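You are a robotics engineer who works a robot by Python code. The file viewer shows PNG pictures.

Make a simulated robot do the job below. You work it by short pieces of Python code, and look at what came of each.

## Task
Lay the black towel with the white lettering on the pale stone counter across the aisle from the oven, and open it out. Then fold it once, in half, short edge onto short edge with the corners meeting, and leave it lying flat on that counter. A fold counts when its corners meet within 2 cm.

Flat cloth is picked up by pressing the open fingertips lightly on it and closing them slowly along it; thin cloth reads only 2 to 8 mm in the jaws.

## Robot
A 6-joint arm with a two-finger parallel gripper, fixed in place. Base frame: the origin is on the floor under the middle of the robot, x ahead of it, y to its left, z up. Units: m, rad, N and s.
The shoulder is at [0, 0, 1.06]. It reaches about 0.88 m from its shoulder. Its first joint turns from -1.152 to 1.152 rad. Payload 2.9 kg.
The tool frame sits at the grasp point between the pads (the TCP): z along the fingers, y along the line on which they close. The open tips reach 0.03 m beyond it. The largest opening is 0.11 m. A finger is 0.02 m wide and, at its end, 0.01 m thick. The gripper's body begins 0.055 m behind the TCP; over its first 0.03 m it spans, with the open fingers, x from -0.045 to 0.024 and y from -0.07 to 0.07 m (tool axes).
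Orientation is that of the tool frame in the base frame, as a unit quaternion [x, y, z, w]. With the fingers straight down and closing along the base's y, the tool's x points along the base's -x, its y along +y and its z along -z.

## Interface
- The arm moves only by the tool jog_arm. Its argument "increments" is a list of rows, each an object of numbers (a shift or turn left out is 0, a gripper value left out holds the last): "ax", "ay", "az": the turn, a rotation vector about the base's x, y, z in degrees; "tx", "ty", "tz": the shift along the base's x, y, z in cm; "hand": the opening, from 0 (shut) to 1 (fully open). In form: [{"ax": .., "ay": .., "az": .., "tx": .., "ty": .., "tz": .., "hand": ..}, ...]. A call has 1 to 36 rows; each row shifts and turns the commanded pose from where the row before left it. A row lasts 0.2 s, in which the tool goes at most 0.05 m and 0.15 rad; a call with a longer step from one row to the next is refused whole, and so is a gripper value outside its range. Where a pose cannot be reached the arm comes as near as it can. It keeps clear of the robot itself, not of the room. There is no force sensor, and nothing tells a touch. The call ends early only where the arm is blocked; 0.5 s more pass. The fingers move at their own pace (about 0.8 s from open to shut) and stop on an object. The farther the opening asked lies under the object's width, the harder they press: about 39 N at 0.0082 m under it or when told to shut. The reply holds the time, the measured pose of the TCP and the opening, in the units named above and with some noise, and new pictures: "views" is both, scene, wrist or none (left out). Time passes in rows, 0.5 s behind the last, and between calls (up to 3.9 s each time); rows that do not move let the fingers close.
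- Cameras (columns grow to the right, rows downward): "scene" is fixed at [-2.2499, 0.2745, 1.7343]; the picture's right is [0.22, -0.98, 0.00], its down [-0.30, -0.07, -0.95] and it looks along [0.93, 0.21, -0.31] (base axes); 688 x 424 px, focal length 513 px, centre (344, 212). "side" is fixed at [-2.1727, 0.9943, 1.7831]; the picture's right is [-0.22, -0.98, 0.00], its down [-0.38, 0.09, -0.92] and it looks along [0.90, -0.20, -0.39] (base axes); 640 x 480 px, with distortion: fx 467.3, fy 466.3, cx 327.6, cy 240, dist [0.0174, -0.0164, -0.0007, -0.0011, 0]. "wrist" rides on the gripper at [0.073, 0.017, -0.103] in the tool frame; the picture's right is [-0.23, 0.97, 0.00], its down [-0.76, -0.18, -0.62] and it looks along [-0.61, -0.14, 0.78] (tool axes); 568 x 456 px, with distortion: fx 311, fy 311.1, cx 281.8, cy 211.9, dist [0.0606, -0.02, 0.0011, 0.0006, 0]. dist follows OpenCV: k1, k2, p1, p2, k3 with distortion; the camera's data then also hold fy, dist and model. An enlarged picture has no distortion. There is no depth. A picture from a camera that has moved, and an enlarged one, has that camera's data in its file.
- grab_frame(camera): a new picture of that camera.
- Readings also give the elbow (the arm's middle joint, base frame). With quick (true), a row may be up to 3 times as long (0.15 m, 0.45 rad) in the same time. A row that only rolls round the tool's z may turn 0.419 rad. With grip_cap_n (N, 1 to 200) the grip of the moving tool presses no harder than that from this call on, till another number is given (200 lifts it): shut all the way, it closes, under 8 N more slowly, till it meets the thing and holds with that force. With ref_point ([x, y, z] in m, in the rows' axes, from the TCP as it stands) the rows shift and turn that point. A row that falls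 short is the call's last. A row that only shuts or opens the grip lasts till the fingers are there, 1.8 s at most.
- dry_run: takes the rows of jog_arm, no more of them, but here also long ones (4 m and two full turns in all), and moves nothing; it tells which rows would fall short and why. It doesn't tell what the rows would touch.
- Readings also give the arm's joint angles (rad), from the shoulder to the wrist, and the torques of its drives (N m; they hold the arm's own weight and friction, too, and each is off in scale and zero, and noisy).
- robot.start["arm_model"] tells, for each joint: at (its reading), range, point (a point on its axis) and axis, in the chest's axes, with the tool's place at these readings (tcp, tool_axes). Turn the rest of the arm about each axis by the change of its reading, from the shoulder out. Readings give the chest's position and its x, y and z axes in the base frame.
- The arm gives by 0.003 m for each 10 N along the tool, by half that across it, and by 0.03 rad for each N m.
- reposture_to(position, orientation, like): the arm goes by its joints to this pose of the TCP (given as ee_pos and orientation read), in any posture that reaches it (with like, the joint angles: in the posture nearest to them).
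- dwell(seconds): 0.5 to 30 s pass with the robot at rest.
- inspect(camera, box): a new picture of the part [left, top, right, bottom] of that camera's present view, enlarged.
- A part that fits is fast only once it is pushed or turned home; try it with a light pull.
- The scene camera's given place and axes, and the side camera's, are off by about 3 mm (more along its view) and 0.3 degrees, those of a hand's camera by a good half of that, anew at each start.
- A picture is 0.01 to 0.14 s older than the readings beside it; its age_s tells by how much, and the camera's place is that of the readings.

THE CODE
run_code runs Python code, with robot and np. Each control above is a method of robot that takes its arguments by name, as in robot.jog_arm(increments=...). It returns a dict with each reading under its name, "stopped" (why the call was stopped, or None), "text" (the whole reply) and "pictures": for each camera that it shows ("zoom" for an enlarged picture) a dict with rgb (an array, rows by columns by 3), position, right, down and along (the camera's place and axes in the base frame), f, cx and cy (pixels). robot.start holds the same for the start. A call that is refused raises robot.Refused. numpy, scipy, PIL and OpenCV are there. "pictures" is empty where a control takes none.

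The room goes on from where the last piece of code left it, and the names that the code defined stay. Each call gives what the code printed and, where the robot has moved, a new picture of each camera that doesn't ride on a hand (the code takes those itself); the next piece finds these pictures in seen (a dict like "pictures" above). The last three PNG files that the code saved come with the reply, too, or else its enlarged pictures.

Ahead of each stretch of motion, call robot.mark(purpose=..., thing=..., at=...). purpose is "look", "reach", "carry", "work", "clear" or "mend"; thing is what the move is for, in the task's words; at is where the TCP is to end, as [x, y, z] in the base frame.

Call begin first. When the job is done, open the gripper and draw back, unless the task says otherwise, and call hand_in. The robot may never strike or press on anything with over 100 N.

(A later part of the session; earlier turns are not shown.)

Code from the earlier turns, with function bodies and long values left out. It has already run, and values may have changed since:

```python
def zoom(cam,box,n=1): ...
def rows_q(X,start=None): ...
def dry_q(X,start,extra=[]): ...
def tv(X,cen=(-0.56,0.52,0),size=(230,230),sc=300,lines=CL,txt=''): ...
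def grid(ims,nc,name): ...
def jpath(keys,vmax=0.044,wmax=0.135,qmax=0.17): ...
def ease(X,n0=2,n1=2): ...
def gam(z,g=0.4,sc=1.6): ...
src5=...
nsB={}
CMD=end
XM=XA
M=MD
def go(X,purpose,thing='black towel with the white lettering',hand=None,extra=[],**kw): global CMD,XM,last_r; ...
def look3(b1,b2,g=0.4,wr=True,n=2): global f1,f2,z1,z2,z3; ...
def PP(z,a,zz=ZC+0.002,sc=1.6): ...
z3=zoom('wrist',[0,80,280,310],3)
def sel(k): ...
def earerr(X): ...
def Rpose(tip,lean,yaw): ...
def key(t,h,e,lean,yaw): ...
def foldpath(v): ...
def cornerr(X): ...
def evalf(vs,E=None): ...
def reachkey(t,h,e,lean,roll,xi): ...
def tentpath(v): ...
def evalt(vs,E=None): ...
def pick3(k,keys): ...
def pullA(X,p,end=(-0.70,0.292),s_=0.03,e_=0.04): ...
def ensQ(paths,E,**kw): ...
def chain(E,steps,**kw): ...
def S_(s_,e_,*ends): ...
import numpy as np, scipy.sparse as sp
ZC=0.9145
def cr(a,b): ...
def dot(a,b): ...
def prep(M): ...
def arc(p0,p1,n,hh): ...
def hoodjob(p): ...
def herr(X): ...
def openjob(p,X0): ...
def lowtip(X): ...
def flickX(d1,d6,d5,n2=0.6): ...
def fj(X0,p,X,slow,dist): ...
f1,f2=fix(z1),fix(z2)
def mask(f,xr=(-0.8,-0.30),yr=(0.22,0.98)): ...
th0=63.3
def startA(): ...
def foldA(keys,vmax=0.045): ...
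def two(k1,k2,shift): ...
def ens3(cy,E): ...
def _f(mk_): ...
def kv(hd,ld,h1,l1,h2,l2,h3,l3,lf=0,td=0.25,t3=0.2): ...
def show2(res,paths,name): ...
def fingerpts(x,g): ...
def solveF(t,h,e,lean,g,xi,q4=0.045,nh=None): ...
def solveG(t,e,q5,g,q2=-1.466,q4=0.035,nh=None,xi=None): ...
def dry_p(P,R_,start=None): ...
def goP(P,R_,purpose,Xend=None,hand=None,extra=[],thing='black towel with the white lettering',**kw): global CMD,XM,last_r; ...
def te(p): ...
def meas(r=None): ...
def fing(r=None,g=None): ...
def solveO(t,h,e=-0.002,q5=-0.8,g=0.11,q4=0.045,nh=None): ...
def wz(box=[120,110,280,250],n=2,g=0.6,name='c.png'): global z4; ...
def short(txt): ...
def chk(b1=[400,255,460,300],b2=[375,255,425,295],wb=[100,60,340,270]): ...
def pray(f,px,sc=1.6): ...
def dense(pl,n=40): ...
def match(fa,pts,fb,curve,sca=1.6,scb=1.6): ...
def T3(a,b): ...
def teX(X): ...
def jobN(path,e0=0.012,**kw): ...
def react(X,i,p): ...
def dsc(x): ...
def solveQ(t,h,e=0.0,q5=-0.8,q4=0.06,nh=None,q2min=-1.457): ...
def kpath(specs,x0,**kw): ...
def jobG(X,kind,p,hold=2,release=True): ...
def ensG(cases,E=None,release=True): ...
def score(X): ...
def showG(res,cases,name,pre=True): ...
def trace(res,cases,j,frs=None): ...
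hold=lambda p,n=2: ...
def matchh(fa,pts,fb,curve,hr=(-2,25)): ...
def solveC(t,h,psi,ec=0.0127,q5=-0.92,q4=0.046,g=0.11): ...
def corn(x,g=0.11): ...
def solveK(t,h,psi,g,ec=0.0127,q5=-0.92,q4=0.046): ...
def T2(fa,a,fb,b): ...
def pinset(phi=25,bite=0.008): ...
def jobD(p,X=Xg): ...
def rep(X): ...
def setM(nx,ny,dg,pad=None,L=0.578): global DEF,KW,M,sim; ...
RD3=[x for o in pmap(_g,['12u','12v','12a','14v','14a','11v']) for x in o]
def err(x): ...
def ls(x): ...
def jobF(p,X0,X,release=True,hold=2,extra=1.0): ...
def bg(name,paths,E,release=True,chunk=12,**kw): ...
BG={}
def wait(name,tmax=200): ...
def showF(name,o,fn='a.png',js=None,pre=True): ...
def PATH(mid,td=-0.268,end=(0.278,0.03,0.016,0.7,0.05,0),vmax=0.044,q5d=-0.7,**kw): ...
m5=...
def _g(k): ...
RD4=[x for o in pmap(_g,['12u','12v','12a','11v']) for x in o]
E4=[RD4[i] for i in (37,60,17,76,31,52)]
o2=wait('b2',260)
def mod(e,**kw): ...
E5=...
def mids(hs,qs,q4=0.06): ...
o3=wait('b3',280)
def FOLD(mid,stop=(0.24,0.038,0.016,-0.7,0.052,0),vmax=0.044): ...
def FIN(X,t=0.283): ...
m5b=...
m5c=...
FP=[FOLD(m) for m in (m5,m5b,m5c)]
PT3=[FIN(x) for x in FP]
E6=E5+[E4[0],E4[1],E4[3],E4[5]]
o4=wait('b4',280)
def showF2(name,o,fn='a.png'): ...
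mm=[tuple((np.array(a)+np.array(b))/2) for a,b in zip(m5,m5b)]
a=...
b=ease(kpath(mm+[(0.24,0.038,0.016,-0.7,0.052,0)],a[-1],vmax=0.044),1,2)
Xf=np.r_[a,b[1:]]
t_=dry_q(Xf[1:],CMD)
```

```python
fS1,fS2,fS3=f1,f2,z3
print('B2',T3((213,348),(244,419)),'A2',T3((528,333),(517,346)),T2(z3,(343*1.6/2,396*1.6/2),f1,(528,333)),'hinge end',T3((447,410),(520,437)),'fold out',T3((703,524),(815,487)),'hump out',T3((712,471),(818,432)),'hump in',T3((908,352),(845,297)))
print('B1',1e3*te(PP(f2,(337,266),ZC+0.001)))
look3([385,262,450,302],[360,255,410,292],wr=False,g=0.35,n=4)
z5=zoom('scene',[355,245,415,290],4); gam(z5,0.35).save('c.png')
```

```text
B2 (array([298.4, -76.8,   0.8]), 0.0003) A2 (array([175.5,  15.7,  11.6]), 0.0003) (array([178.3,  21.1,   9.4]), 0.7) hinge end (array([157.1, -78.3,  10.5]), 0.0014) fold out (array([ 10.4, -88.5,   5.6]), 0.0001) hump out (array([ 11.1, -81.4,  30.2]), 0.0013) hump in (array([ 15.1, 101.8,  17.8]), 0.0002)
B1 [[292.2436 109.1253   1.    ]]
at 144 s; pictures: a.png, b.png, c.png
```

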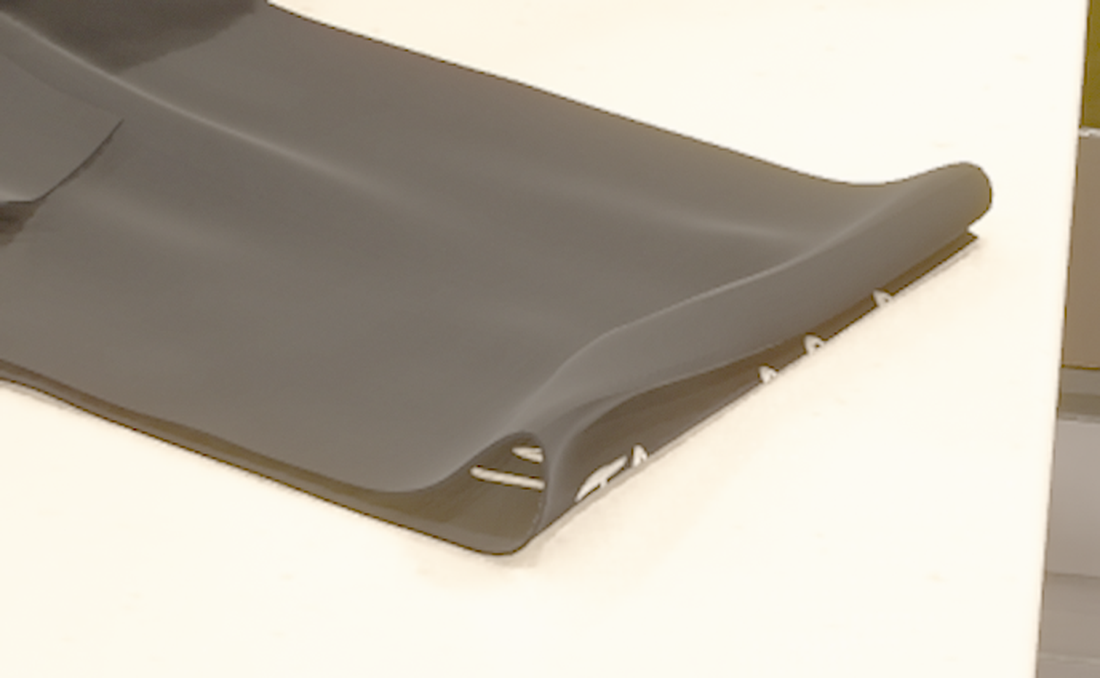

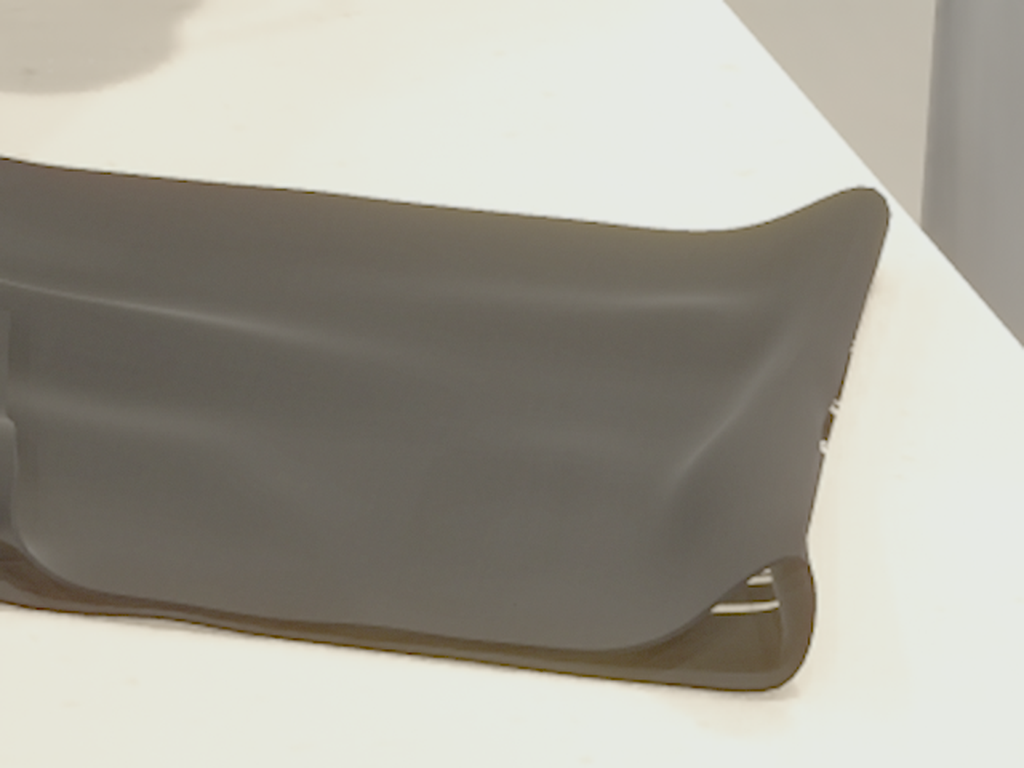

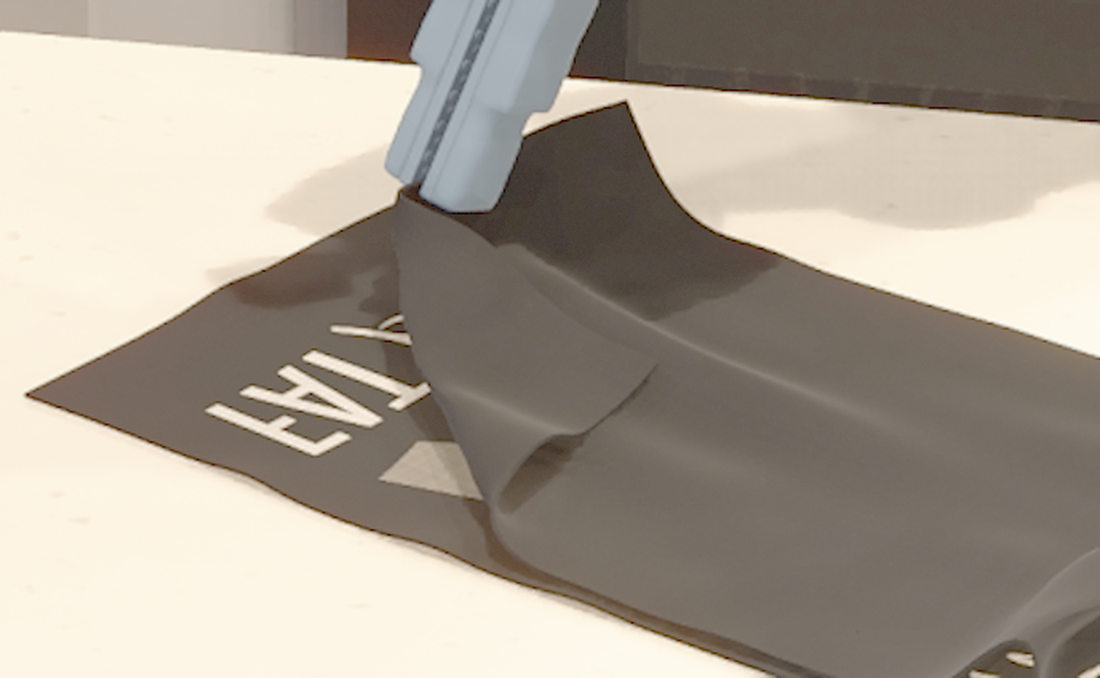

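```python
Xreal=np.r_[np.repeat(Xf[:1],4,0),Xf,Xf[-1:],Xf[-1:]]
base={'12a':RD4[59],'14a':RD3[44],'14v':RD3[34],'12u':RD4[19],'12v':RD4[41]}
E7=[mod(base[k],cb=cb,kc=kc,ks=ks,nl=0,mu=0.65,mucc=0.65) for k in ('12a','14a','14v','12u') for cb in (0.017,0.021,0.025) for kc,ks in ((0.1,1),(1,0.1),(0.3,0.5))]
bg('c1',[Xreal],E7,release=False,chunk=9); oc=wait('c1',280)
def rep2(X):
    Y=teX(X); I=M.I; return f"A2 {Y[I[0,-1]].round(0)} A1 {Y[I[0,0]].round(0)} B {Y[I[-1],0].mean():.0f} fold {Y[:,0].min():.0f} loop {Y[Y[:,0]<50,2].max():.0f}"
ims=[]
for m,e in enumerate(E7):
    sel(e[0]); x=oc[m,0]; print(m,e[0],e[1]['cb'],e[1]['kc'],e[1]['ks'],'err0 %.0f'%err(x[5]),rep2(x[-1])); ims.append(tv(x[-1],cen=(-0.545,0.48,0),size=(120,135),sc=310,txt=f'{m}'))
grid(ims,9,'a.png')
```

```text
4 of 4 after 102 s
0 12a 0.017 0.1 1 err0 103 A2 [177.   8.   8.] A1 [192.  43.   9.] B 296 fold -10 loop 4
1 12a 0.017 1 0.1 err0 83 A2 [177.   7.   7.] A1 [258.  99.  20.] B 298 fold -10 loop 4
2 12a 0.017 0.3 0.5 err0 96 A2 [183.   3.   7.] A1 [239. 109.  45.] B 296 fold 3 loop 21
3 12a 0.021 0.1 1 err0 48 A2 [171.  37.   7.] A1 [260.  89.   4.] B 292 fold -7 loop 17
4 12a 0.021 1 0.1 err0 53 A2 [258. -74.  28.] A1 [237. 110.  50.] B 298 fold -10 loop 4
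5 12a 0.021 0.3 0.5 err0 47 A2 [171.  36.   7.] A1 [246. 109.  46.] B 292 fold 0 loop 34
6 12a 0.025 0.1 1 err0 35 A2 [180.   9.   4.] A1 [242. 110.  48.] B 292 fold -11 loop 12
7 12a 0.025 1 0.1 err0 34 A2 [257. -74.  27.] A1 [238. 110.  50.] B 296 fold -13 loop 5
8 12a 0.025 0.3 0.5 err0 38 A2 [257. -74.  28.] A1 [240. 110.  51.] B 293 fold -13 loop 9
9 14a 0.017 0.1 1 err0 104 A2 [165.  23.   8.] A1 [177.  24.   7.] B 297 fold -7 loop 10
10 14a 0.017 1 0.1 err0 123 A2 [164.  22.   9.] A1 [176.  24.   7.] B 301 fold -5 loop 13
11 14a 0.017 0.3 0.5 err0 95 A2 [165.  23.   8.] A1 [177.  25.   7.] B 298 fold -7 loop 10
12 14a 0.021 0.1 1 err0 52 A2 [264. -71.  24.] A1 [211.  30.   4.] B 296 fold -8 loop 9
13 14a 0.021 1 0.1 err0 27 A2 [260. -74.  30.] A1 [239. 110.  49.] B 299 fold -6 loop 12
14 14a 0.021 0.3 0.5 err0 54 A2 [260. -74.  32.] A1 [243. 110.  49.] B 296 fold -8 loop 8
15 14a 0.025 0.1 1 err0 40 A2 [262. -73.  28.] A1 [184.  23.   4.] B 296 fold -7 loop 8
16 14a 0.025 1 0.1 err0 31 A2 [262. -73.  29.] A1 [184.  24.   4.] B 298 fold -7 loop 10
Traceback (most recent call last):
  File "code248", line 9, in <module>
    sel(e[0]); x=oc[m,0]; print(m,e[0],e[1]['cb'],e[1]['kc'],e[1]['ks'],'err0 %.0f'%err(x[5]),rep2(x[-1])); ims.append(tv(x[-1],cen=(-0.545,0.48,0),size=(120,135),sc=310,txt=f'{m}'))
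                                                                                              ~~~~^^^^^^^
  File "code248", line 6, in rep2
    Y=teX(X); I=M.I; return f"A2 {Y[I[0,-1]].round(0)} A1 {Y[I[0,0]].round(0)} B {Y[I[-1],0].mean():.0f} fold {Y[:,0].min():.0f} loop {Y[Y[:,0]<50,2].max():.0f}"
                                                                                                                                       ~~~~~~~~~~~~~~~~~~^^
ValueError: zero-size array to reduction operation maximum which has no identity
at 144 s; pictures: none, as the robot has not moved
```

```python
ims=[]
for m,e in enumerate(E7):
    sel(e[0]); x=oc[m,0]
    if not np.isfinite(x[-1]).all() or np.abs(x[-1]).max()>3 or teX(x[-1])[:,0].min()>50: ims.append(np.full((135,120,3),255,np.uint8)); continue
    if m>16: print(m,e[0],e[1]['cb'],e[1]['kc'],e[1]['ks'],'err0 %.0f'%err(x[5]),rep2(x[-1]))
    ims.append(tv(x[-1],cen=(-0.545,0.48,0),size=(120,135),sc=310,txt=f'{m}'))
grid(ims,9,'a.png')
```

```text
18 14v 0.017 0.1 1 err0 89 A2 [163.  24.  10.] A1 [238. 110.  50.] B 300 fold -1 loop 16
19 14v 0.017 1 0.1 err0 100 A2 [163.  22.   9.] A1 [240. 110.  45.] B 301 fold -5 loop 14
20 14v 0.017 0.3 0.5 err0 100 A2 [162.  21.  10.] A1 [242. 110.  45.] B 300 fold -5 loop 13
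21 14v 0.021 0.1 1 err0 40 A2 [263. -72.  26.] A1 [243. 110.  48.] B 300 fold -3 loop 12
22 14v 0.021 1 0.1 err0 28 A2 [259. -74.  31.] A1 [241. 110.  48.] B 300 fold -6 loop 12
23 14v 0.021 0.3 0.5 err0 35 A2 [260. -73.  29.] A1 [239. 110.  51.] B 299 fold -5 loop 13
24 14v 0.025 0.1 1 err0 38 A2 [262. -73.  29.] A1 [246. 110.  47.] B 299 fold -6 loop 5
25 14v 0.025 1 0.1 err0 36 A2 [259. -74.  33.] A1 [242. 110.  48.] B 299 fold -6 loop 11
26 14v 0.025 0.3 0.5 err0 38 A2 [260. -74.  32.] A1 [243. 110.  49.] B 297 fold -8 loop 7
27 12u 0.017 0.1 1 err0 128 A2 [257. -74.  29.] A1 [162.   8.  11.] B 296 fold -11 loop 4
28 12u 0.017 1 0.1 err0 152 A2 [256. -75.  29.] A1 [195.  92.  23.] B 297 fold -11 loop 4
29 12u 0.017 0.3 0.5 err0 125 A2 [256. -75.  31.] A1 [252. 101.  19.] B 296 fold -7 loop 24
30 12u 0.021 0.1 1 err0 109 A2 [256. -74.  28.] A1 [206.  41.   4.] B 293 fold -13 loop 5
31 12u 0.021 1 0.1 err0 94 A2 [257. -75.  30.] A1 [246. 109.  43.] B 297 fold -12 loop 4
32 12u 0.021 0.3 0.5 err0 90 A2 [255. -75.  29.] A1 [256. 101.  20.] B 293 fold -14 loop 7
33 12u 0.025 0.1 1 err0 43 A2 [256. -75.  30.] A1 [245. 109.  43.] B 293 fold -13 loop 4
34 12u 0.025 1 0.1 err0 36 A2 [256. -75.  28.] A1 [237. 110.  49.] B 295 fold -14 loop 4
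35 12u 0.025 0.3 0.5 err0 43 A2 [255. -75.  30.] A1 [237. 110.  50.] B 293 fold -14 loop 6
at 144 s; pictures: a.png
```

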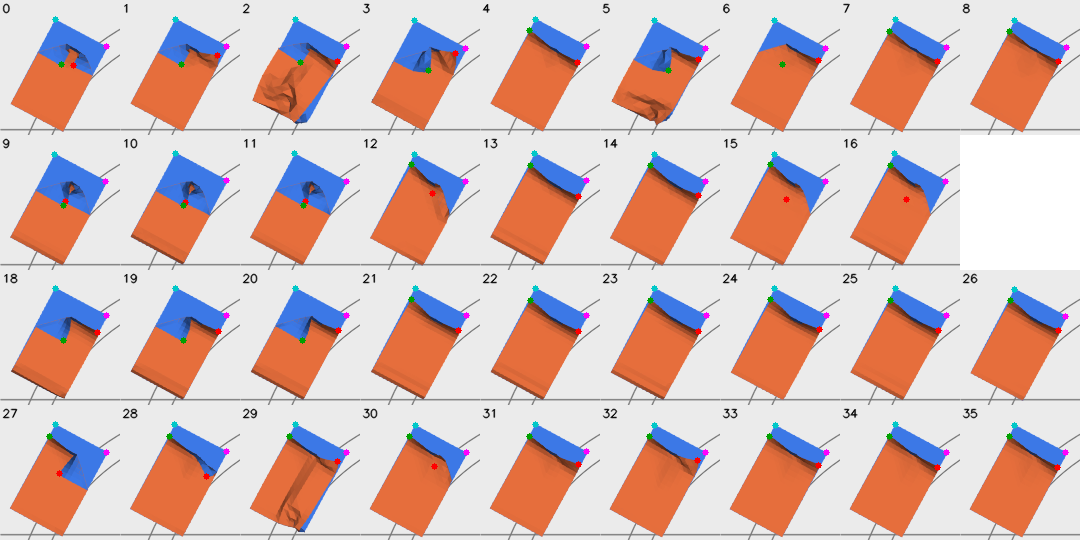

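```python
def frm(m,**kw): return (E7[m][0],{**E7[m][1],**kw},oc[m,0][-1].astype(float))
E8=[frm(18),frm(19,cb=0.02),frm(20,nl=1,cb=0.016),frm(1),frm(5),frm(19,cb=0.017,nl=0.5)]
xc=XM[-1].copy(); END=(0.283,0.028,0.016,-0.55,0.05,0)
def Q(t,h,yw=0,e=0.016,q5=-0.7,q4=0.06): return solveQ(t,h,e,q5,q4,nh=th0+yw)
def CP(keys,**kw): return ease(jpath([xc]+keys+[Q(0.283,0.028,0,q5=-0.55,q4=0.05)],qmax=0.3,**kw),1,2)
def QP(rows): X=np.array([xc]+rows); return np.r_[X,ease(jpath([X[-1],Q(0.283,0.028,0,q5=-0.55,q4=0.05)],vmax=0.025),1,1)[1:]]
PC=[CP([],vmax=0.02),
    CP([Q(0.245,0.045,-80)],wmax=0.3),
    CP([Q(0.225,0.10,-60)],wmax=0.3),
    CP([Q(0.19,0.14,-60)],wmax=0.3),
    CP([Q(0.19,0.14,0,q5=0,q4=0.2),Q(0.19,0.14,0,q5=1.3),Q(0.24,0.08,0,q5=1.0),Q(0.26,0.07,0,q5=0,q4=0.15)]),
    QP([Q(0.24,0.115),Q(0.255,0.04),Q(0.255,0.04)]),
    QP([Q(0.21,0.04,e=0.04),Q(0.19,0.04,e=0.06),Q(0.25,0.09,e=-0.02),Q(0.24,0.04,e=0.016),Q(0.24,0.04)]),
    QP([Q(0.20,0.04),Q(0.16,0.04),Q(0.25,0.10),Q(0.255,0.04),Q(0.255,0.04)]),
   ]
print([len(p) for p in PC]); bg('d1',PC,E8); od=wait('d1',280); showF('d1',od)
```

```text
[6, 12, 10, 10, 19, 8, 10, 10]
5 of 5 after 244 s
at 144 s; pictures: a.png
```

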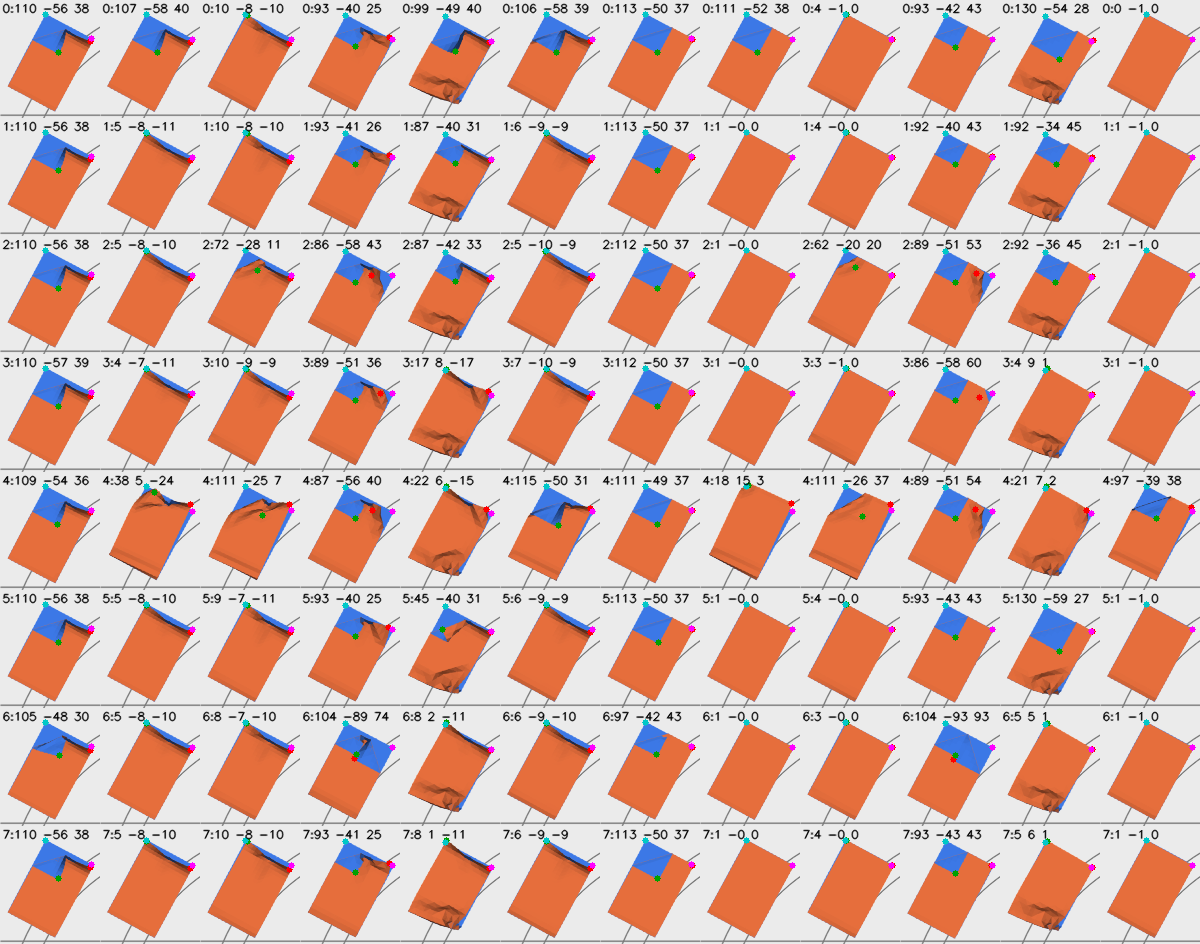

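```python
E9=[frm(18),frm(19),frm(1),frm(2)]
def QQ(rows,n=2): return np.array([xc]+rows+[rows[-1]]*n)
PD=[QQ([Q(0.20,0.04),Q(0.16,0.04),Q(0.25,0.10),Q(0.255,0.04)]),
    QQ([Q(0.20,0.04),Q(0.15,0.04),Q(0.12,0.04),Q(0.24,0.11),Q(0.25,0.04)]),
    QQ([Q(0.20,0.04),Q(0.15,0.04),Q(0.12,0.04),Q(0.24,0.11),Q(0.17,0.04),Q(0.2,0.04)]),
    QQ([Q(0.20,0.04,-20),Q(0.15,0.04,-40),Q(0.12,0.04,-55),Q(0.24,0.11,-75),Q(0.24,0.04,-75),Q(0.24,0.04,-50),Q(0.24,0.04,-25),Q(0.24,0.04)]),
    QQ([Q(0.20,0.04,0,0.03),Q(0.16,0.04,0,0.05),Q(0.14,0.04,0,0.06),Q(0.23,0.12,0,-0.01),Q(0.22,0.04,0,0.02),Q(0.24,0.04)]),
    QQ([Q(0.22,0.035),Q(0.19,0.03),Q(0.22,0.16),Q(0.23,0.04),Q(0.24,0.04)]),
    QQ([Q(0.20,0.07),Q(0.15,0.11),Q(0.10,0.15),Q(0.10,0.15),Q(0.23,0.11),Q(0.24,0.04)]),
    QQ([Q(0.20,0.07,-20),Q(0.15,0.11,-40),Q(0.10,0.15,-60),Q(0.10,0.15,-80),Q(0.23,0.11,-60),Q(0.24,0.06,-35),Q(0.24,0.04,-10),Q(0.24,0.04)]),
    QQ([Q(0.24,0.04,-30),Q(0.24,0.045,-60),Q(0.24,0.05,-90),Q(0.235,0.06,-120),Q(0.235,0.06,-120),Q(0.24,0.05,-80),Q(0.24,0.045,-40),Q(0.24,0.04)]),
    QQ([Q(0.20,0.04),Q(0.15,0.035),Q(0.11,0.03),Q(0.25,0.035),Q(0.20,0.035),Q(0.22,0.04)]),
    QQ([Q(0.22,0.06,0,0.04),Q(0.19,0.09,0,0.07),Q(0.18,0.10,0,0.08),Q(0.22,0.11,0,-0.04),Q(0.21,0.06,0,0.04),Q(0.24,0.04)]),
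    QQ([Q(0.22,0.07),Q(0.20,0.11),Q(0.19,0.15),Q(0.19,0.15),Q(0.19,0.03),Q(0.22,0.04),Q(0.24,0.04)]),
   ]
def show1(name,o,fn='a.png',nc=12):
    _,paths,E=BG[name]; ims=[]
    for j in range(len(paths)):
        for m,e in enumerate(E):
            sel(e[0])
            if (m,j) not in o: ims.append(np.full((118,100,3),255,np.uint8)); continue
            Y=o[m,j][-1]; ims.append(tv(Y,cen=(-0.545,0.48,0),size=(100,118),sc=280,txt=f'{j}: {1e3*earerr(Y):.0f} f{teX(Y)[:,0].min():.0f}'))
    grid(ims,nc,fn)
bg('d2',PD,E9,release=False); od2=wait('d2',280); show1('d2',od2)
```

```text
4 of 4 after 88 s
at 144 s; pictures: a.png
```

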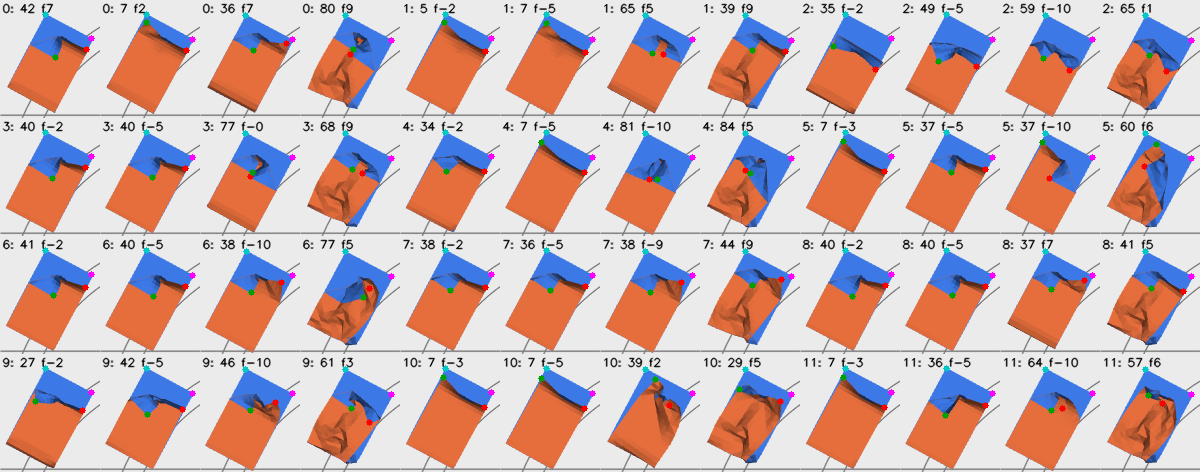

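```python
from scipy.interpolate import RegularGridInterpolator as RGI
def remesh(k0,X,k1):
    sel(k0); f=RGI((np.linspace(0,1,M.ny),np.linspace(0,1,M.nx)),X.reshape(M.ny,M.nx,3)); sel(k1)
    return f(np.stack(np.meshgrid(np.linspace(0,1,M.ny),np.linspace(0,1,M.nx),indexing='ij'),-1).reshape(-1,2))
X18=oc[19,0][-1].astype(float)
def mk(k,**kw): return (k,{**E7[19][1],**kw},remesh('14v',X18,k))
E10=[mk('14v',cb=0.018,kc=0.1,ks=1),mk('14v',cb=0.02,kc=0.3,ks=0.5),mk('14a',cb=0.02,kc=1,ks=0.1),mk('12a',cb=0.022,kc=0.1,ks=1),mk('12v',cb=0.02,kc=1,ks=0.1),mk('14u',cb=0.02,kc=0.1,ks=1)]
def QH(rows,n=2): return np.array([xc]*2+rows+[rows[-1]]*n)
PE=[QH([xc]*2),
    QH([Q(0.20,0.04),Q(0.15,0.04),Q(0.12,0.04),Q(0.24,0.11),Q(0.25,0.04)]),
    QH([Q(0.22,0.06,0,0.04),Q(0.19,0.09,0,0.07),Q(0.18,0.10,0,0.08),Q(0.22,0.11,0,-0.04),Q(0.21,0.06,0,0.04),Q(0.24,0.04)]),
    QH([Q(0.22,0.06,0,0.03),Q(0.19,0.09,0,0.045),Q(0.18,0.10,0,0.05),Q(0.21,0.11,0,-0.04),Q(0.22,0.06,0,0.03),Q(0.24,0.04)]),
    QH([Q(0.20,0.05,0,0.03),Q(0.16,0.06,0,0.05),Q(0.14,0.06,0,0.06),Q(0.22,0.12,0,-0.03),Q(0.22,0.06,0,0.03),Q(0.24,0.04)]),
    QH([Q(0.22,0.06,0,0.0),Q(0.20,0.09,0,-0.025),Q(0.19,0.10,0,-0.04),Q(0.19,0.10,0,-0.04),Q(0.2,0.07,0,0.07),Q(0.22,0.05,0,0.04),Q(0.24,0.04)]),
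    QH([Q(0.20,0.04),Q(0.16,0.04),Q(0.14,0.04),Q(0.22,0.14),Q(0.24,0.04)]),
    QH([Q(0.20,0.04),Q(0.15,0.04),Q(0.10,0.04),Q(0.08,0.04),Q(0.20,0.12),Q(0.25,0.04)]),
   ]
bg('d3',PE,E10,release=False); od3=wait('d3',280); show1('d3',od3)
```

```text
6 of 6 after 98 s
at 144 s; pictures: a.png
```

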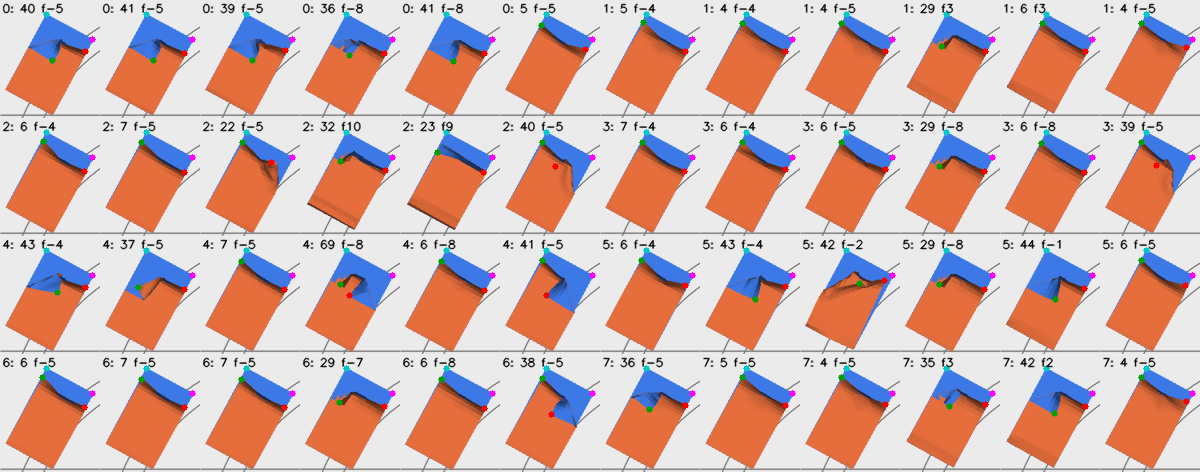

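```python
exec(src5.replace('al=dt/(0.06+dt)',"al=dt/(np.concatenate([np.full(len(j['pin']),j.get('tau',0.06)) for j in jobs])+dt)").replace('def mesh(','def mesh_unused('),nsB)
E11=[E10[0],E10[1],E10[2],E10[4]]
PF=[QH([Q(0.20,0.04),Q(0.15,0.04),Q(0.12,0.04),Q(0.24,0.11),Q(0.25,0.04)]),
    QH([Q(0.20,0.04),Q(0.15,0.04),Q(0.11,0.035),Q(0.11,0.035),Q(0.23,0.115),Q(0.23,0.03),Q(0.24,0.04)]),
    QH([Q(0.20,0.04),Q(0.15,0.035),Q(0.13,0.03),Q(0.13,0.03),Q(0.225,0.135),Q(0.23,0.03),Q(0.24,0.04)]),
    QH([Q(0.20,0.04),Q(0.15,0.035),Q(0.11,0.03),Q(0.10,0.03),Q(0.20,0.125),Q(0.25,0.10),Q(0.24,0.035)]),
    QH([Q(0.20,0.04),Q(0.15,0.035),Q(0.11,0.03),Q(0.09,0.03),Q(0.13,0.045),Q(0.245,0.125),Q(0.23,0.03),Q(0.24,0.04)]),
    QH([Q(0.20,0.04),Q(0.15,0.035),Q(0.12,0.03),Q(0.12,0.03),Q(0.23,0.125),Q(0.19,0.03),Q(0.24,0.04)]),
   ]
E12=[mod(e,tau=tau) for tau in (0.05,0.075,0.1) for e in E11]
bg('d4',PF,E12,release=False); od4=wait('d4',290); show1('d4',od4)
```

```text
7 of 7 after 260 s
at 144 s; pictures: a.png
```

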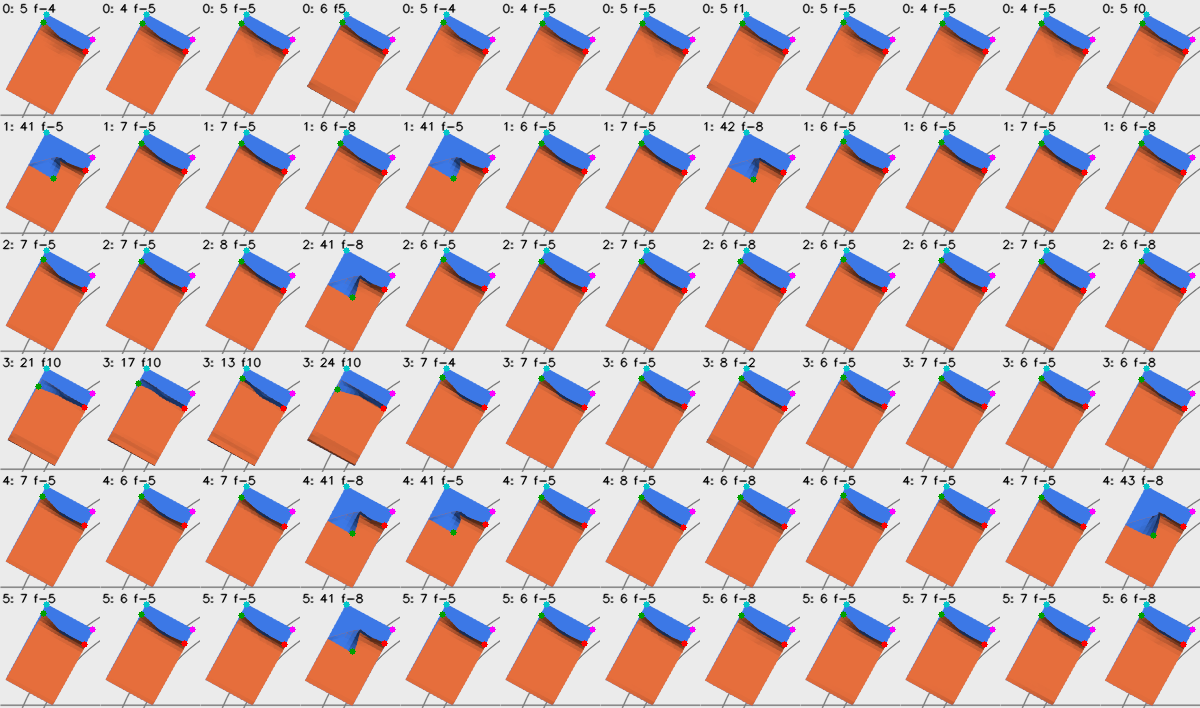

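```python
Xk=np.array([Q(0.20,0.04),Q(0.15,0.04),Q(0.12,0.04),Q(0.24,0.11),Q(0.25,0.04)])
t_=dry_q(Xk,CMD); print(t_); print([{k:round(v,1) for k,v in r_.items()} for r_ in rows_q(Xk,CMD)[0]])
if t_.startswith('every'):
    r=go(Xk,'mend',quick=True); print((1e3*fing()).round(1)); look3([340,235,455,305],[315,245,415,300])
```

```text
every row is in reach
[{'ax': -4.5, 'ay': 0.2, 'az': 1.3, 'tx': -1.8, 'ty': -3.3, 'tz': 0.3}, {'ax': -4.6, 'ay': -0.1, 'az': 1.1, 'tx': -2.2, 'ty': -4.2, 'tz': 0.1}, {'ax': -2.3, 'ay': -0.2, 'az': 0.5, 'tx': -1.4, 'ty': -2.6, 'tz': 0.0}, {'ax': 12.7, 'ay': 4.1, 'az': -2.9, 'tx': 5.6, 'ty': 10.1, 'tz': 6.8}, {'ax': -0.4, 'ay': -3.8, 'az': -0.5, 'tx': 0.3, 'ty': 0.9, 'tz': -7.0}]
t: 145.6
ee_pos: [-0.496, 0.5401, 0.9862]
orientation: [0.244, 0.949, 0.148, -0.13]
opening: 0.0018
joint angles: [0.735, -1.438, 0.0, 0.079, -0.716, -1.358, -0.962]
joint torques: [-0.06, 18.63, 0.12, 6.29, 0.05, 0.4, 0.02]
elbow: [-0.2665, 0.2397, 1.1385]
joints allow a turn about the tool's z of: [3.84, -2.094]
chest position: [-0.0004, 0.0, 1.0611]
chest axes: [[1.0, -0.0001, 0.0], [0.0001, 1.0, 0.0], [0.0, 0.0, 1.0]]
stopped: None  want [-0.496   0.54    0.9822] [ 0.735 -1.435  0.06  -0.7   -1.346 -0.945]
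[[249.1  24.3  41. ]
 [249.1   7.2  46.7]
 [242.3  23.8  39.4]
 [250.8  24.4  41.4]
 [250.8   7.4  47.1]]
at 146 s; pictures: scene, side, a.png, b.png, c.png
```

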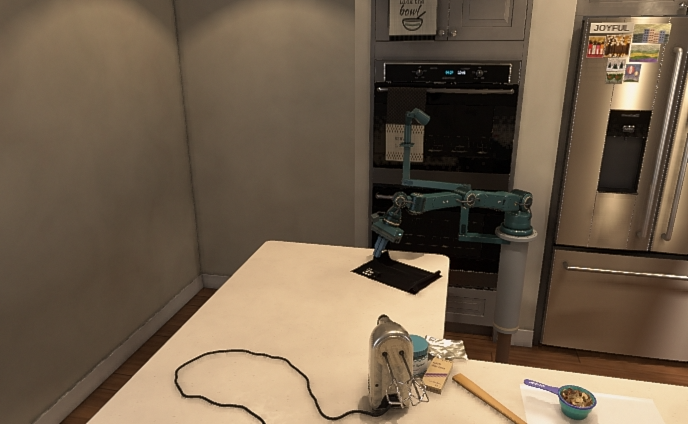

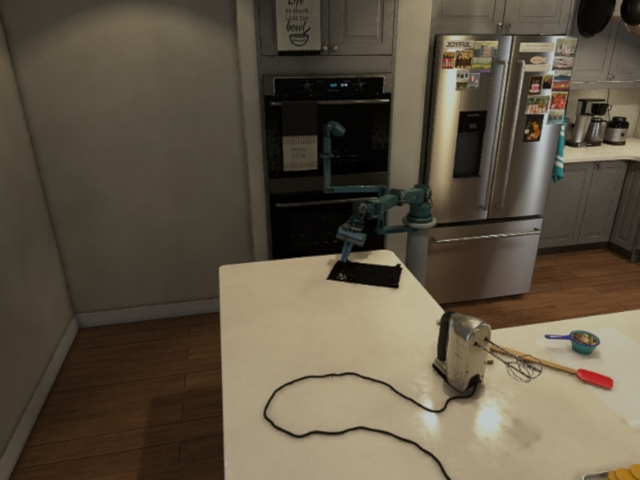

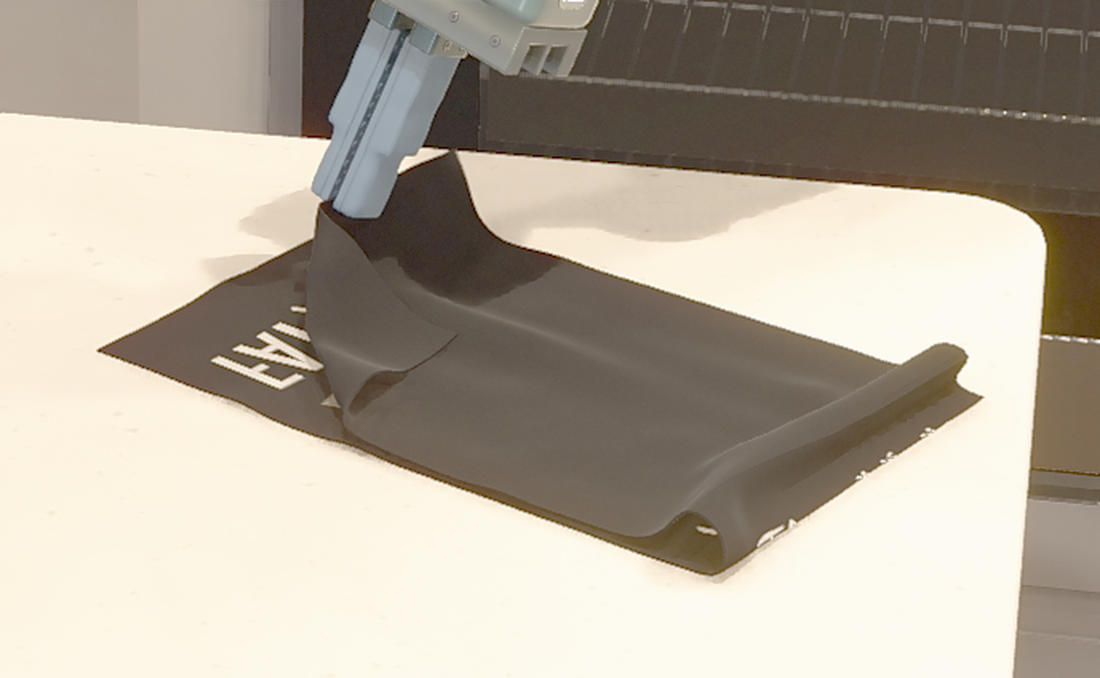

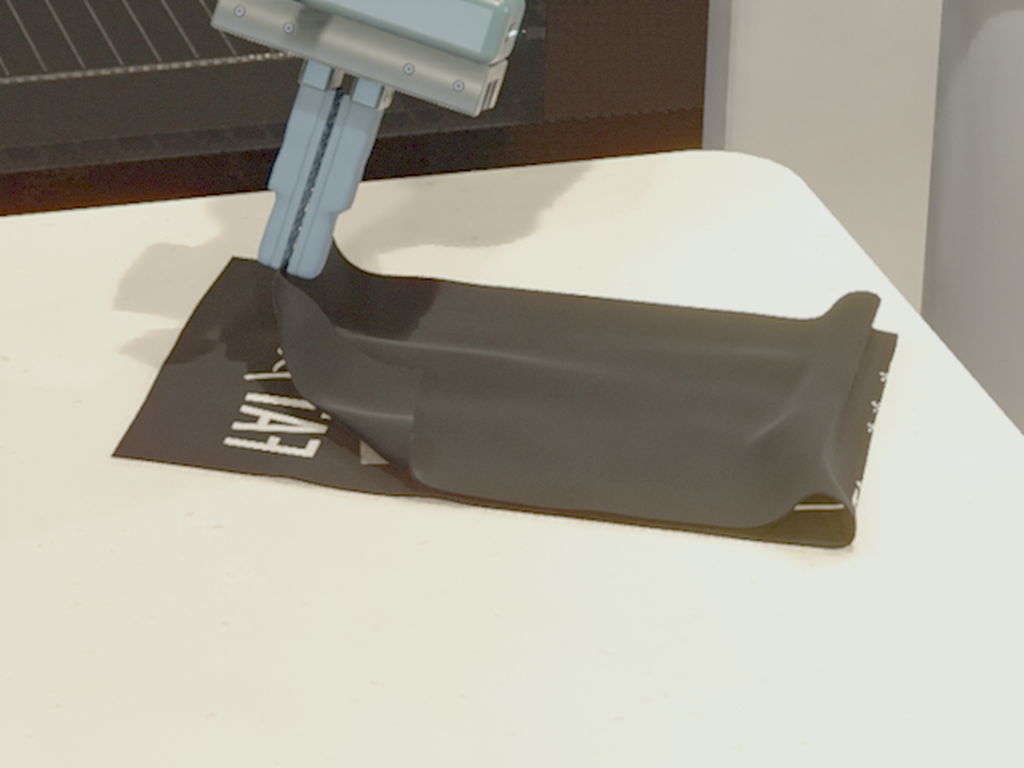

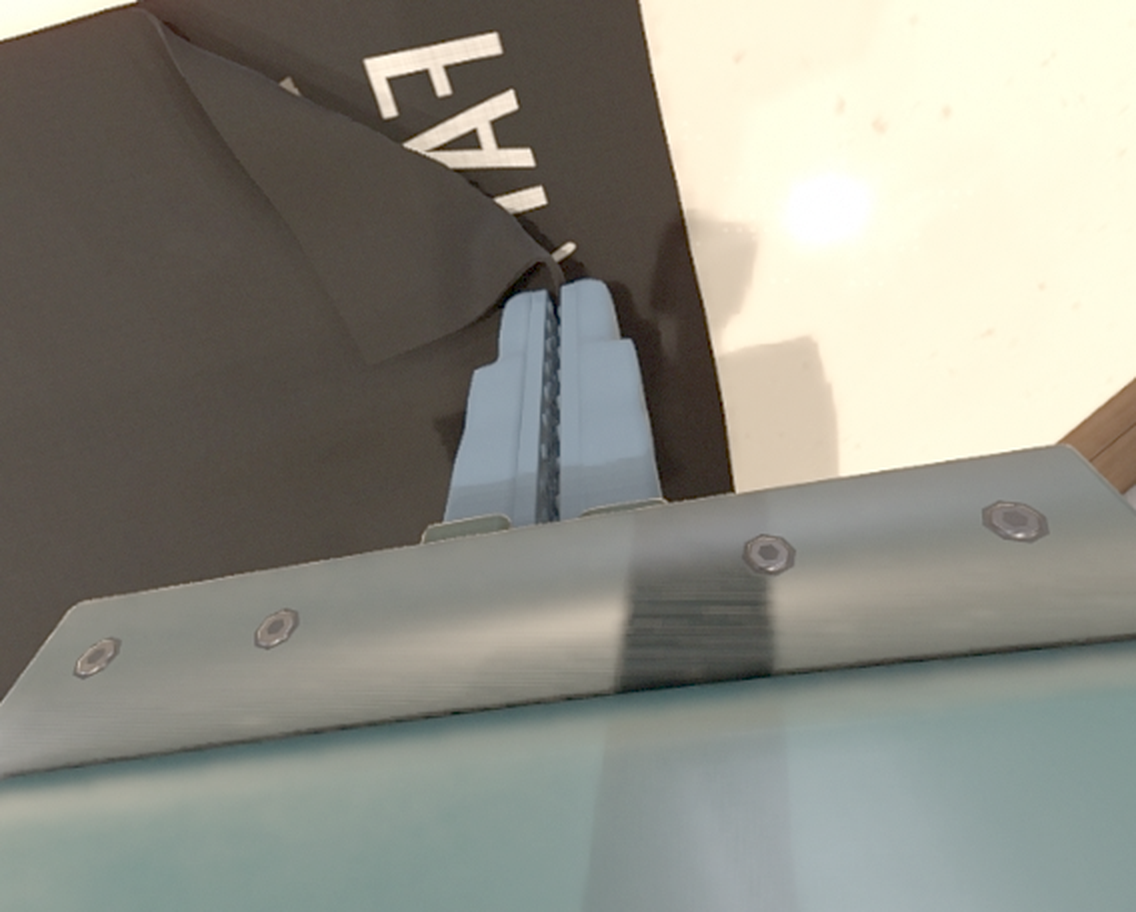

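```python
print('B2',T3((97,350),(112,456)),'A2',T3((458,335),(422,369)),'hinge end',T3((345,412),(412,475)),'crease out',T3((718,573),(850,546)),'hump out',T3((692,511),(822,494)),'crease in',T3((984,397),(897,334)),'hump in',T3((945,343),(862,292)))
Xreal2=np.r_[Xreal,Xk,Xk[-1:],Xk[-1:]]
base={'14a':RD3[44],'14v':RD3[34],'13v':('13v',RD3[34][1],remesh('14v',RD3[34][2].astype(float),'13v')),'14u':('14u',RD3[34][1],remesh('14v',RD3[34][2].astype(float),'14u'))}
E13=[mod(base[k],cb=cb,kc=kc,ks=ks,nl=nl,mu=0.65,mucc=0.65,tau=0.07) for k in base for cb,kc,ks,nl in ((0.013,1,1,0),(0.016,1,1,0),(0.019,1,1,0),(0.016,0.5,0.5,0),(0.019,0.6,0.6,0),(0.014,1,1,1))]
bg('c2',[Xreal2],E13,release=False,chunk=6); oc2=wait('c2',280)
def okX(X): return np.isfinite(X).all() and np.abs(X).max()<3 and teX(X)[:,0].min()<50
ims=[]
for m,e in enumerate(E13):
    sel(e[0]); x=oc2[m,0]
    for fr in (len(Xreal)-1,-1):
        if not okX(x[fr]): ims.append(np.full((118,100,3),255,np.uint8)); continue
        ims.append(tv(x[fr],cen=(-0.545,0.48,0),size=(100,118),sc=280,txt=f'{m}'))
    if okX(x[-1]): print(m,e[0],*[e[1][k] for k in ('cb','kc','ks','nl')],'err0 %.0f'%err(x[5]),rep2(x[-1]))
grid(ims,12,'a.png')
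```

```text
B2 (array([298.3, -77.5,   1.1]), 0.0004) A2 (array([193.8,  15.5,   5.2]), 0.0002) hinge end (array([180.1, -78.3,   9.8]), 0.0019) crease out (array([ 12.4, -86.8,   4. ]), 0.0006) hump out (array([ 23.9, -86.9,  24.5]), 0.0005) crease in (array([ 12.9, 102.6,   0.7]), 0.0002) hump in (array([27.7, 97.1, 20.7]), 0.0003)
4 of 4 after 152 s
0 14a 0.013 1 1 0 err0 46 A2 [271. -72.  27.] A1 [184.  24.   7.] B 299 fold -6 loop 12
1 14a 0.016 1 1 0 err0 66 A2 [279. -66.  18.] A1 [185.   5.  14.] B 294 fold 7 loop 40
2 14a 0.019 1 1 0 err0 47 A2 [274. -73.  32.] A1 [230. 108.  44.] B 297 fold 7 loop 39
3 14a 0.016 0.5 0.5 0 err0 63 A2 [271. -73.  28.] A1 [185.  25.   7.] B 298 fold 10 loop 14
4 14a 0.019 0.6 0.6 0 err0 67 A2 [279. -72.  38.] A1 [237. 109.  53.] B 296 fold 9 loop 42
5 14a 0.014 1 1 1 err0 61 A2 [298. -59.  30.] A1 [198.  80.   7.] B 295 fold 20 loop 41
6 14v 0.013 1 1 0 err0 56 A2 [190. -33.   7.] A1 [218.  99.  37.] B 299 fold 14 loop 34
7 14v 0.016 1 1 0 err0 58 A2 [194.  18.   7.] A1 [276. 103.  33.] B 300 fold 9 loop 4
8 14v 0.019 1 1 0 err0 40 A2 [195.  13.   7.] A1 [250. 109.  48.] B 299 fold 26 loop 18
9 14v 0.016 0.5 0.5 0 err0 90 A2 [179.  22.   7.] A1 [259. 109.  46.] B 300 fold 7 loop 16
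10 14v 0.019 0.6 0.6 0 err0 37 A2 [267. -74.  32.] A1 [249. 110.  53.] B 301 fold -4 loop 10
11 14v 0.014 1 1 1 err0 85 A2 [238. -31.   4.] A1 [255.  26.   4.] B 299 fold 26 loop 28
12 13v 0.013 1 1 0 err0 31 A2 [203.  35.   9.] A1 [279.  78.  25.] B 298 fold 14 loop 23
13 13v 0.016 1 1 0 err0 40 A2 [196.  31.  11.] A1 [267.  90.   4.] B 298 fold 23 loop 31
14 13v 0.019 1 1 0 err0 45 A2 [273. -70.  27.] A1 [256. -12.   4.] B 295 fold 21 loop 28
15 13v 0.016 0.5 0.5 0 err0 79 A2 [284. -49.   5.] A1 [269.  22.   4.] B 298 fold 10 loop 31
16 13v 0.019 0.6 0.6 0 err0 38 A2 [265. -75.  39.] A1 [245. 110.  57.] B 297 fold 0 loop 17
17 13v 0.014 1 1 1 err0 42 A2 [201.  24.   7.] A1 [257. 105.  34.] B 297 fold 11 loop 31
18 14u 0.013 1 1 0 err0 127 A2 [295. -57.  18.] A1 [188. -15.   8.] B 300 fold 27 loop 23
19 14u 0.016 1 1 0 err0 132 A2 [290. -63.  21.] A1 [189. -20.   9.] B 300 fold 12 loop 25
20 14u 0.019 1 1 0 err0 116 A2 [284. -67.  24.] A1 [181.  -6.   7.] B 296 fold 9 loop 16
21 14u 0.016 0.5 0.5 0 err0 126 A2 [287. -64.  19.] A1 [189. -15.   7.] B 300 fold 8 loop 29
22 14u 0.019 0.6 0.6 0 err0 122 A2 [284. -66.  23.] A1 [179.  -6.   7.] B 296 fold 8 loop 30
23 14u 0.014 1 1 1 err0 128 A2 [272. -71.  24.] A1 [198.  80.   8.] B 300 fold -4 loop 14
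at 146 s; pictures: a.png
```

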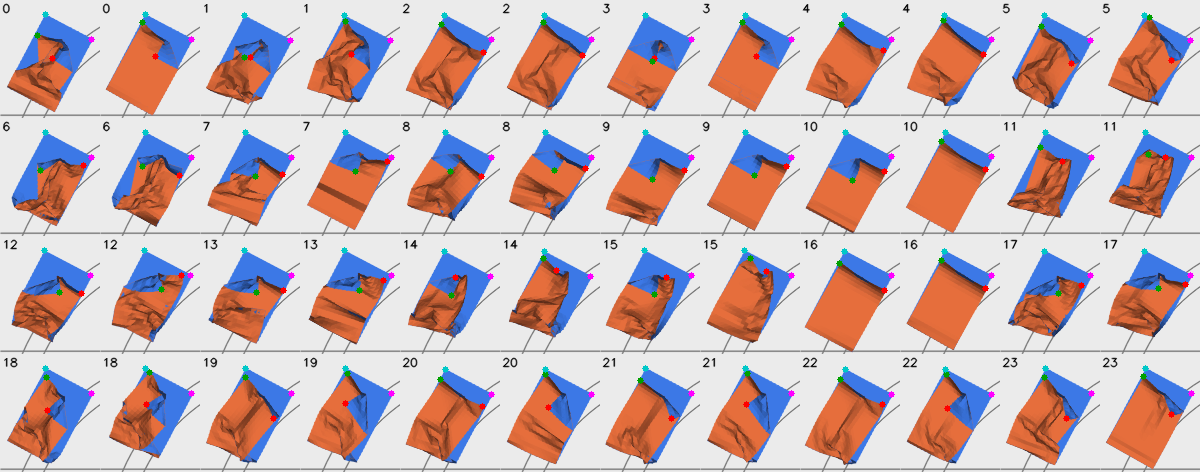

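```python
X9=oc2[9,0][len(Xreal)-1].astype(float)
Xrep=np.r_[xc[None],xc[None],xc[None],Xk,Xk[-1:],Xk[-1:]]
E14=[('14v',{**E13[9][1],'cb':cb,'kc':kc,'ks':ks,'nl':nl,'tau':0.075,'mucc':mc},X18) for cb in (0.015,0.017,0.019) for kc,ks,nl in ((1,1,0),(0.6,0.6,0),(0.3,0.5,0),(0.3,1,0)) for mc in (0.5,1.0)]
bg('c3',[Xrep],E14,release=False); oc3=wait('c3',280); ims=[]
for m,e in enumerate(E14):
    sel(e[0]); x=oc3[m,0]; ims.append(tv(x[-1],cen=(-0.545,0.48,0),size=(100,118),sc=280,txt=f'{m}')); print(m,*[e[1][k] for k in ('cb','kc','ks','mucc')],rep2(x[3])[:22],'->',rep2(x[-1]))
grid(ims,12,'a.png')
```

```text
2 of 2 after 80 s
0 0.015 1 1 0.5 A2 [166.  22.   7.] A1 -> A2 [176.  23.   7.] A1 [248. 110.  54.] B 301 fold -5 loop 10
1 0.015 1 1 1.0 A2 [165.  22.   7.] A1 -> A2 [178.  23.   7.] A1 [247. 110.  55.] B 301 fold -5 loop 9
2 0.015 0.6 0.6 0.5 A2 [165.  22.   7.] A1 -> A2 [184.  22.   7.] A1 [245. 110.  55.] B 301 fold -5 loop 11
3 0.015 0.6 0.6 1.0 A2 [164.  22.   7.] A1 -> A2 [172.  23.  12.] A1 [246. 110.  53.] B 301 fold -5 loop 8
4 0.015 0.3 0.5 0.5 A2 [164.  22.   7.] A1 -> A2 [172.  23.  11.] A1 [246. 110.  50.] B 301 fold -5 loop 8
5 0.015 0.3 0.5 1.0 A2 [164.  22.   7.] A1 -> A2 [172.  23.  12.] A1 [245. 110.  50.] B 301 fold -5 loop 6
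6 0.015 0.3 1 0.5 A2 [158.  15.   7.] A1 -> A2 [170. -14.  21.] A1 [248. 110.  53.] B 301 fold -5 loop 8
7 0.015 0.3 1 1.0 A2 [160.  18.   7.] A1 -> A2 [274. -63.   9.] A1 [245. 110.  53.] B 301 fold -5 loop 6
8 0.017 1 1 0.5 A2 [165.  22.   7.] A1 -> A2 [172.  23.  13.] A1 [248. 110.  55.] B 301 fold -5 loop 10
9 0.017 1 1 1.0 A2 [165.  22.   7.] A1 -> A2 [171.  23.  14.] A1 [246. 110.  55.] B 301 fold -5 loop 9
10 0.017 0.6 0.6 0.5 A2 [165.  22.   7.] A1 -> A2 [172.  23.  13.] A1 [245. 110.  54.] B 301 fold -5 loop 10
11 0.017 0.6 0.6 1.0 A2 [164.  22.   7.] A1 -> A2 [171.  22.  14.] A1 [245. 110.  54.] B 301 fold -5 loop 8
12 0.017 0.3 0.5 0.5 A2 [164.  22.   7.] A1 -> A2 [271. -72.  26.] A1 [248. 110.  51.] B 301 fold -5 loop 7
13 0.017 0.3 0.5 1.0 A2 [164.  22.   7.] A1 -> A2 [171.  23.  13.] A1 [249. 110.  50.] B 301 fold -5 loop 6
14 0.017 0.3 1 0.5 A2 [158.  14.   7.] A1 -> A2 [274. -59.   4.] A1 [245. 110.  54.] B 301 fold -5 loop 7
15 0.017 0.3 1 1.0 A2 [160.  18.   7.] A1 -> A2 [274. -59.   4.] A1 [245. 110.  53.] B 301 fold -5 loop 5
16 0.019 1 1 0.5 A2 [165.  21.   7.] A1 -> A2 [267. -75.  33.] A1 [247. 110.  55.] B 301 fold -5 loop 9
17 0.019 1 1 1.0 A2 [165.  22.   7.] A1 -> A2 [265. -75.  35.] A1 [247. 110.  55.] B 301 fold -5 loop 8
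18 0.019 0.6 0.6 0.5 A2 [164.  21.   7.] A1 -> A2 [269. -74.  30.] A1 [249. 110.  53.] B 301 fold -5 loop 8
19 0.019 0.6 0.6 1.0 A2 [164.  22.   7.] A1 -> A2 [267. -75.  32.] A1 [248. 110.  53.] B 301 fold -5 loop 7
20 0.019 0.3 0.5 0.5 A2 [164.  22.   7.] A1 -> A2 [270. -73.  28.] A1 [247. 110.  52.] B 301 fold -5 loop 6
21 0.019 0.3 0.5 1.0 A2 [164.  22.   7.] A1 -> A2 [270. -73.  27.] A1 [247. 110.  52.] B 301 fold -5 loop 5
22 0.019 0.3 1 0.5 A2 [165.  22.   7.] A1 -> A2 [171.  23.  14.] A1 [248. 110.  54.] B 301 fold -5 loop 8
23 0.019 0.3 1 1.0 A2 [159.  16.   7.] A1 -> A2 [268. -74.  31.] A1 [248. 110.  53.] B 301 fold -5 loop 5
at 146 s; pictures: a.png
```

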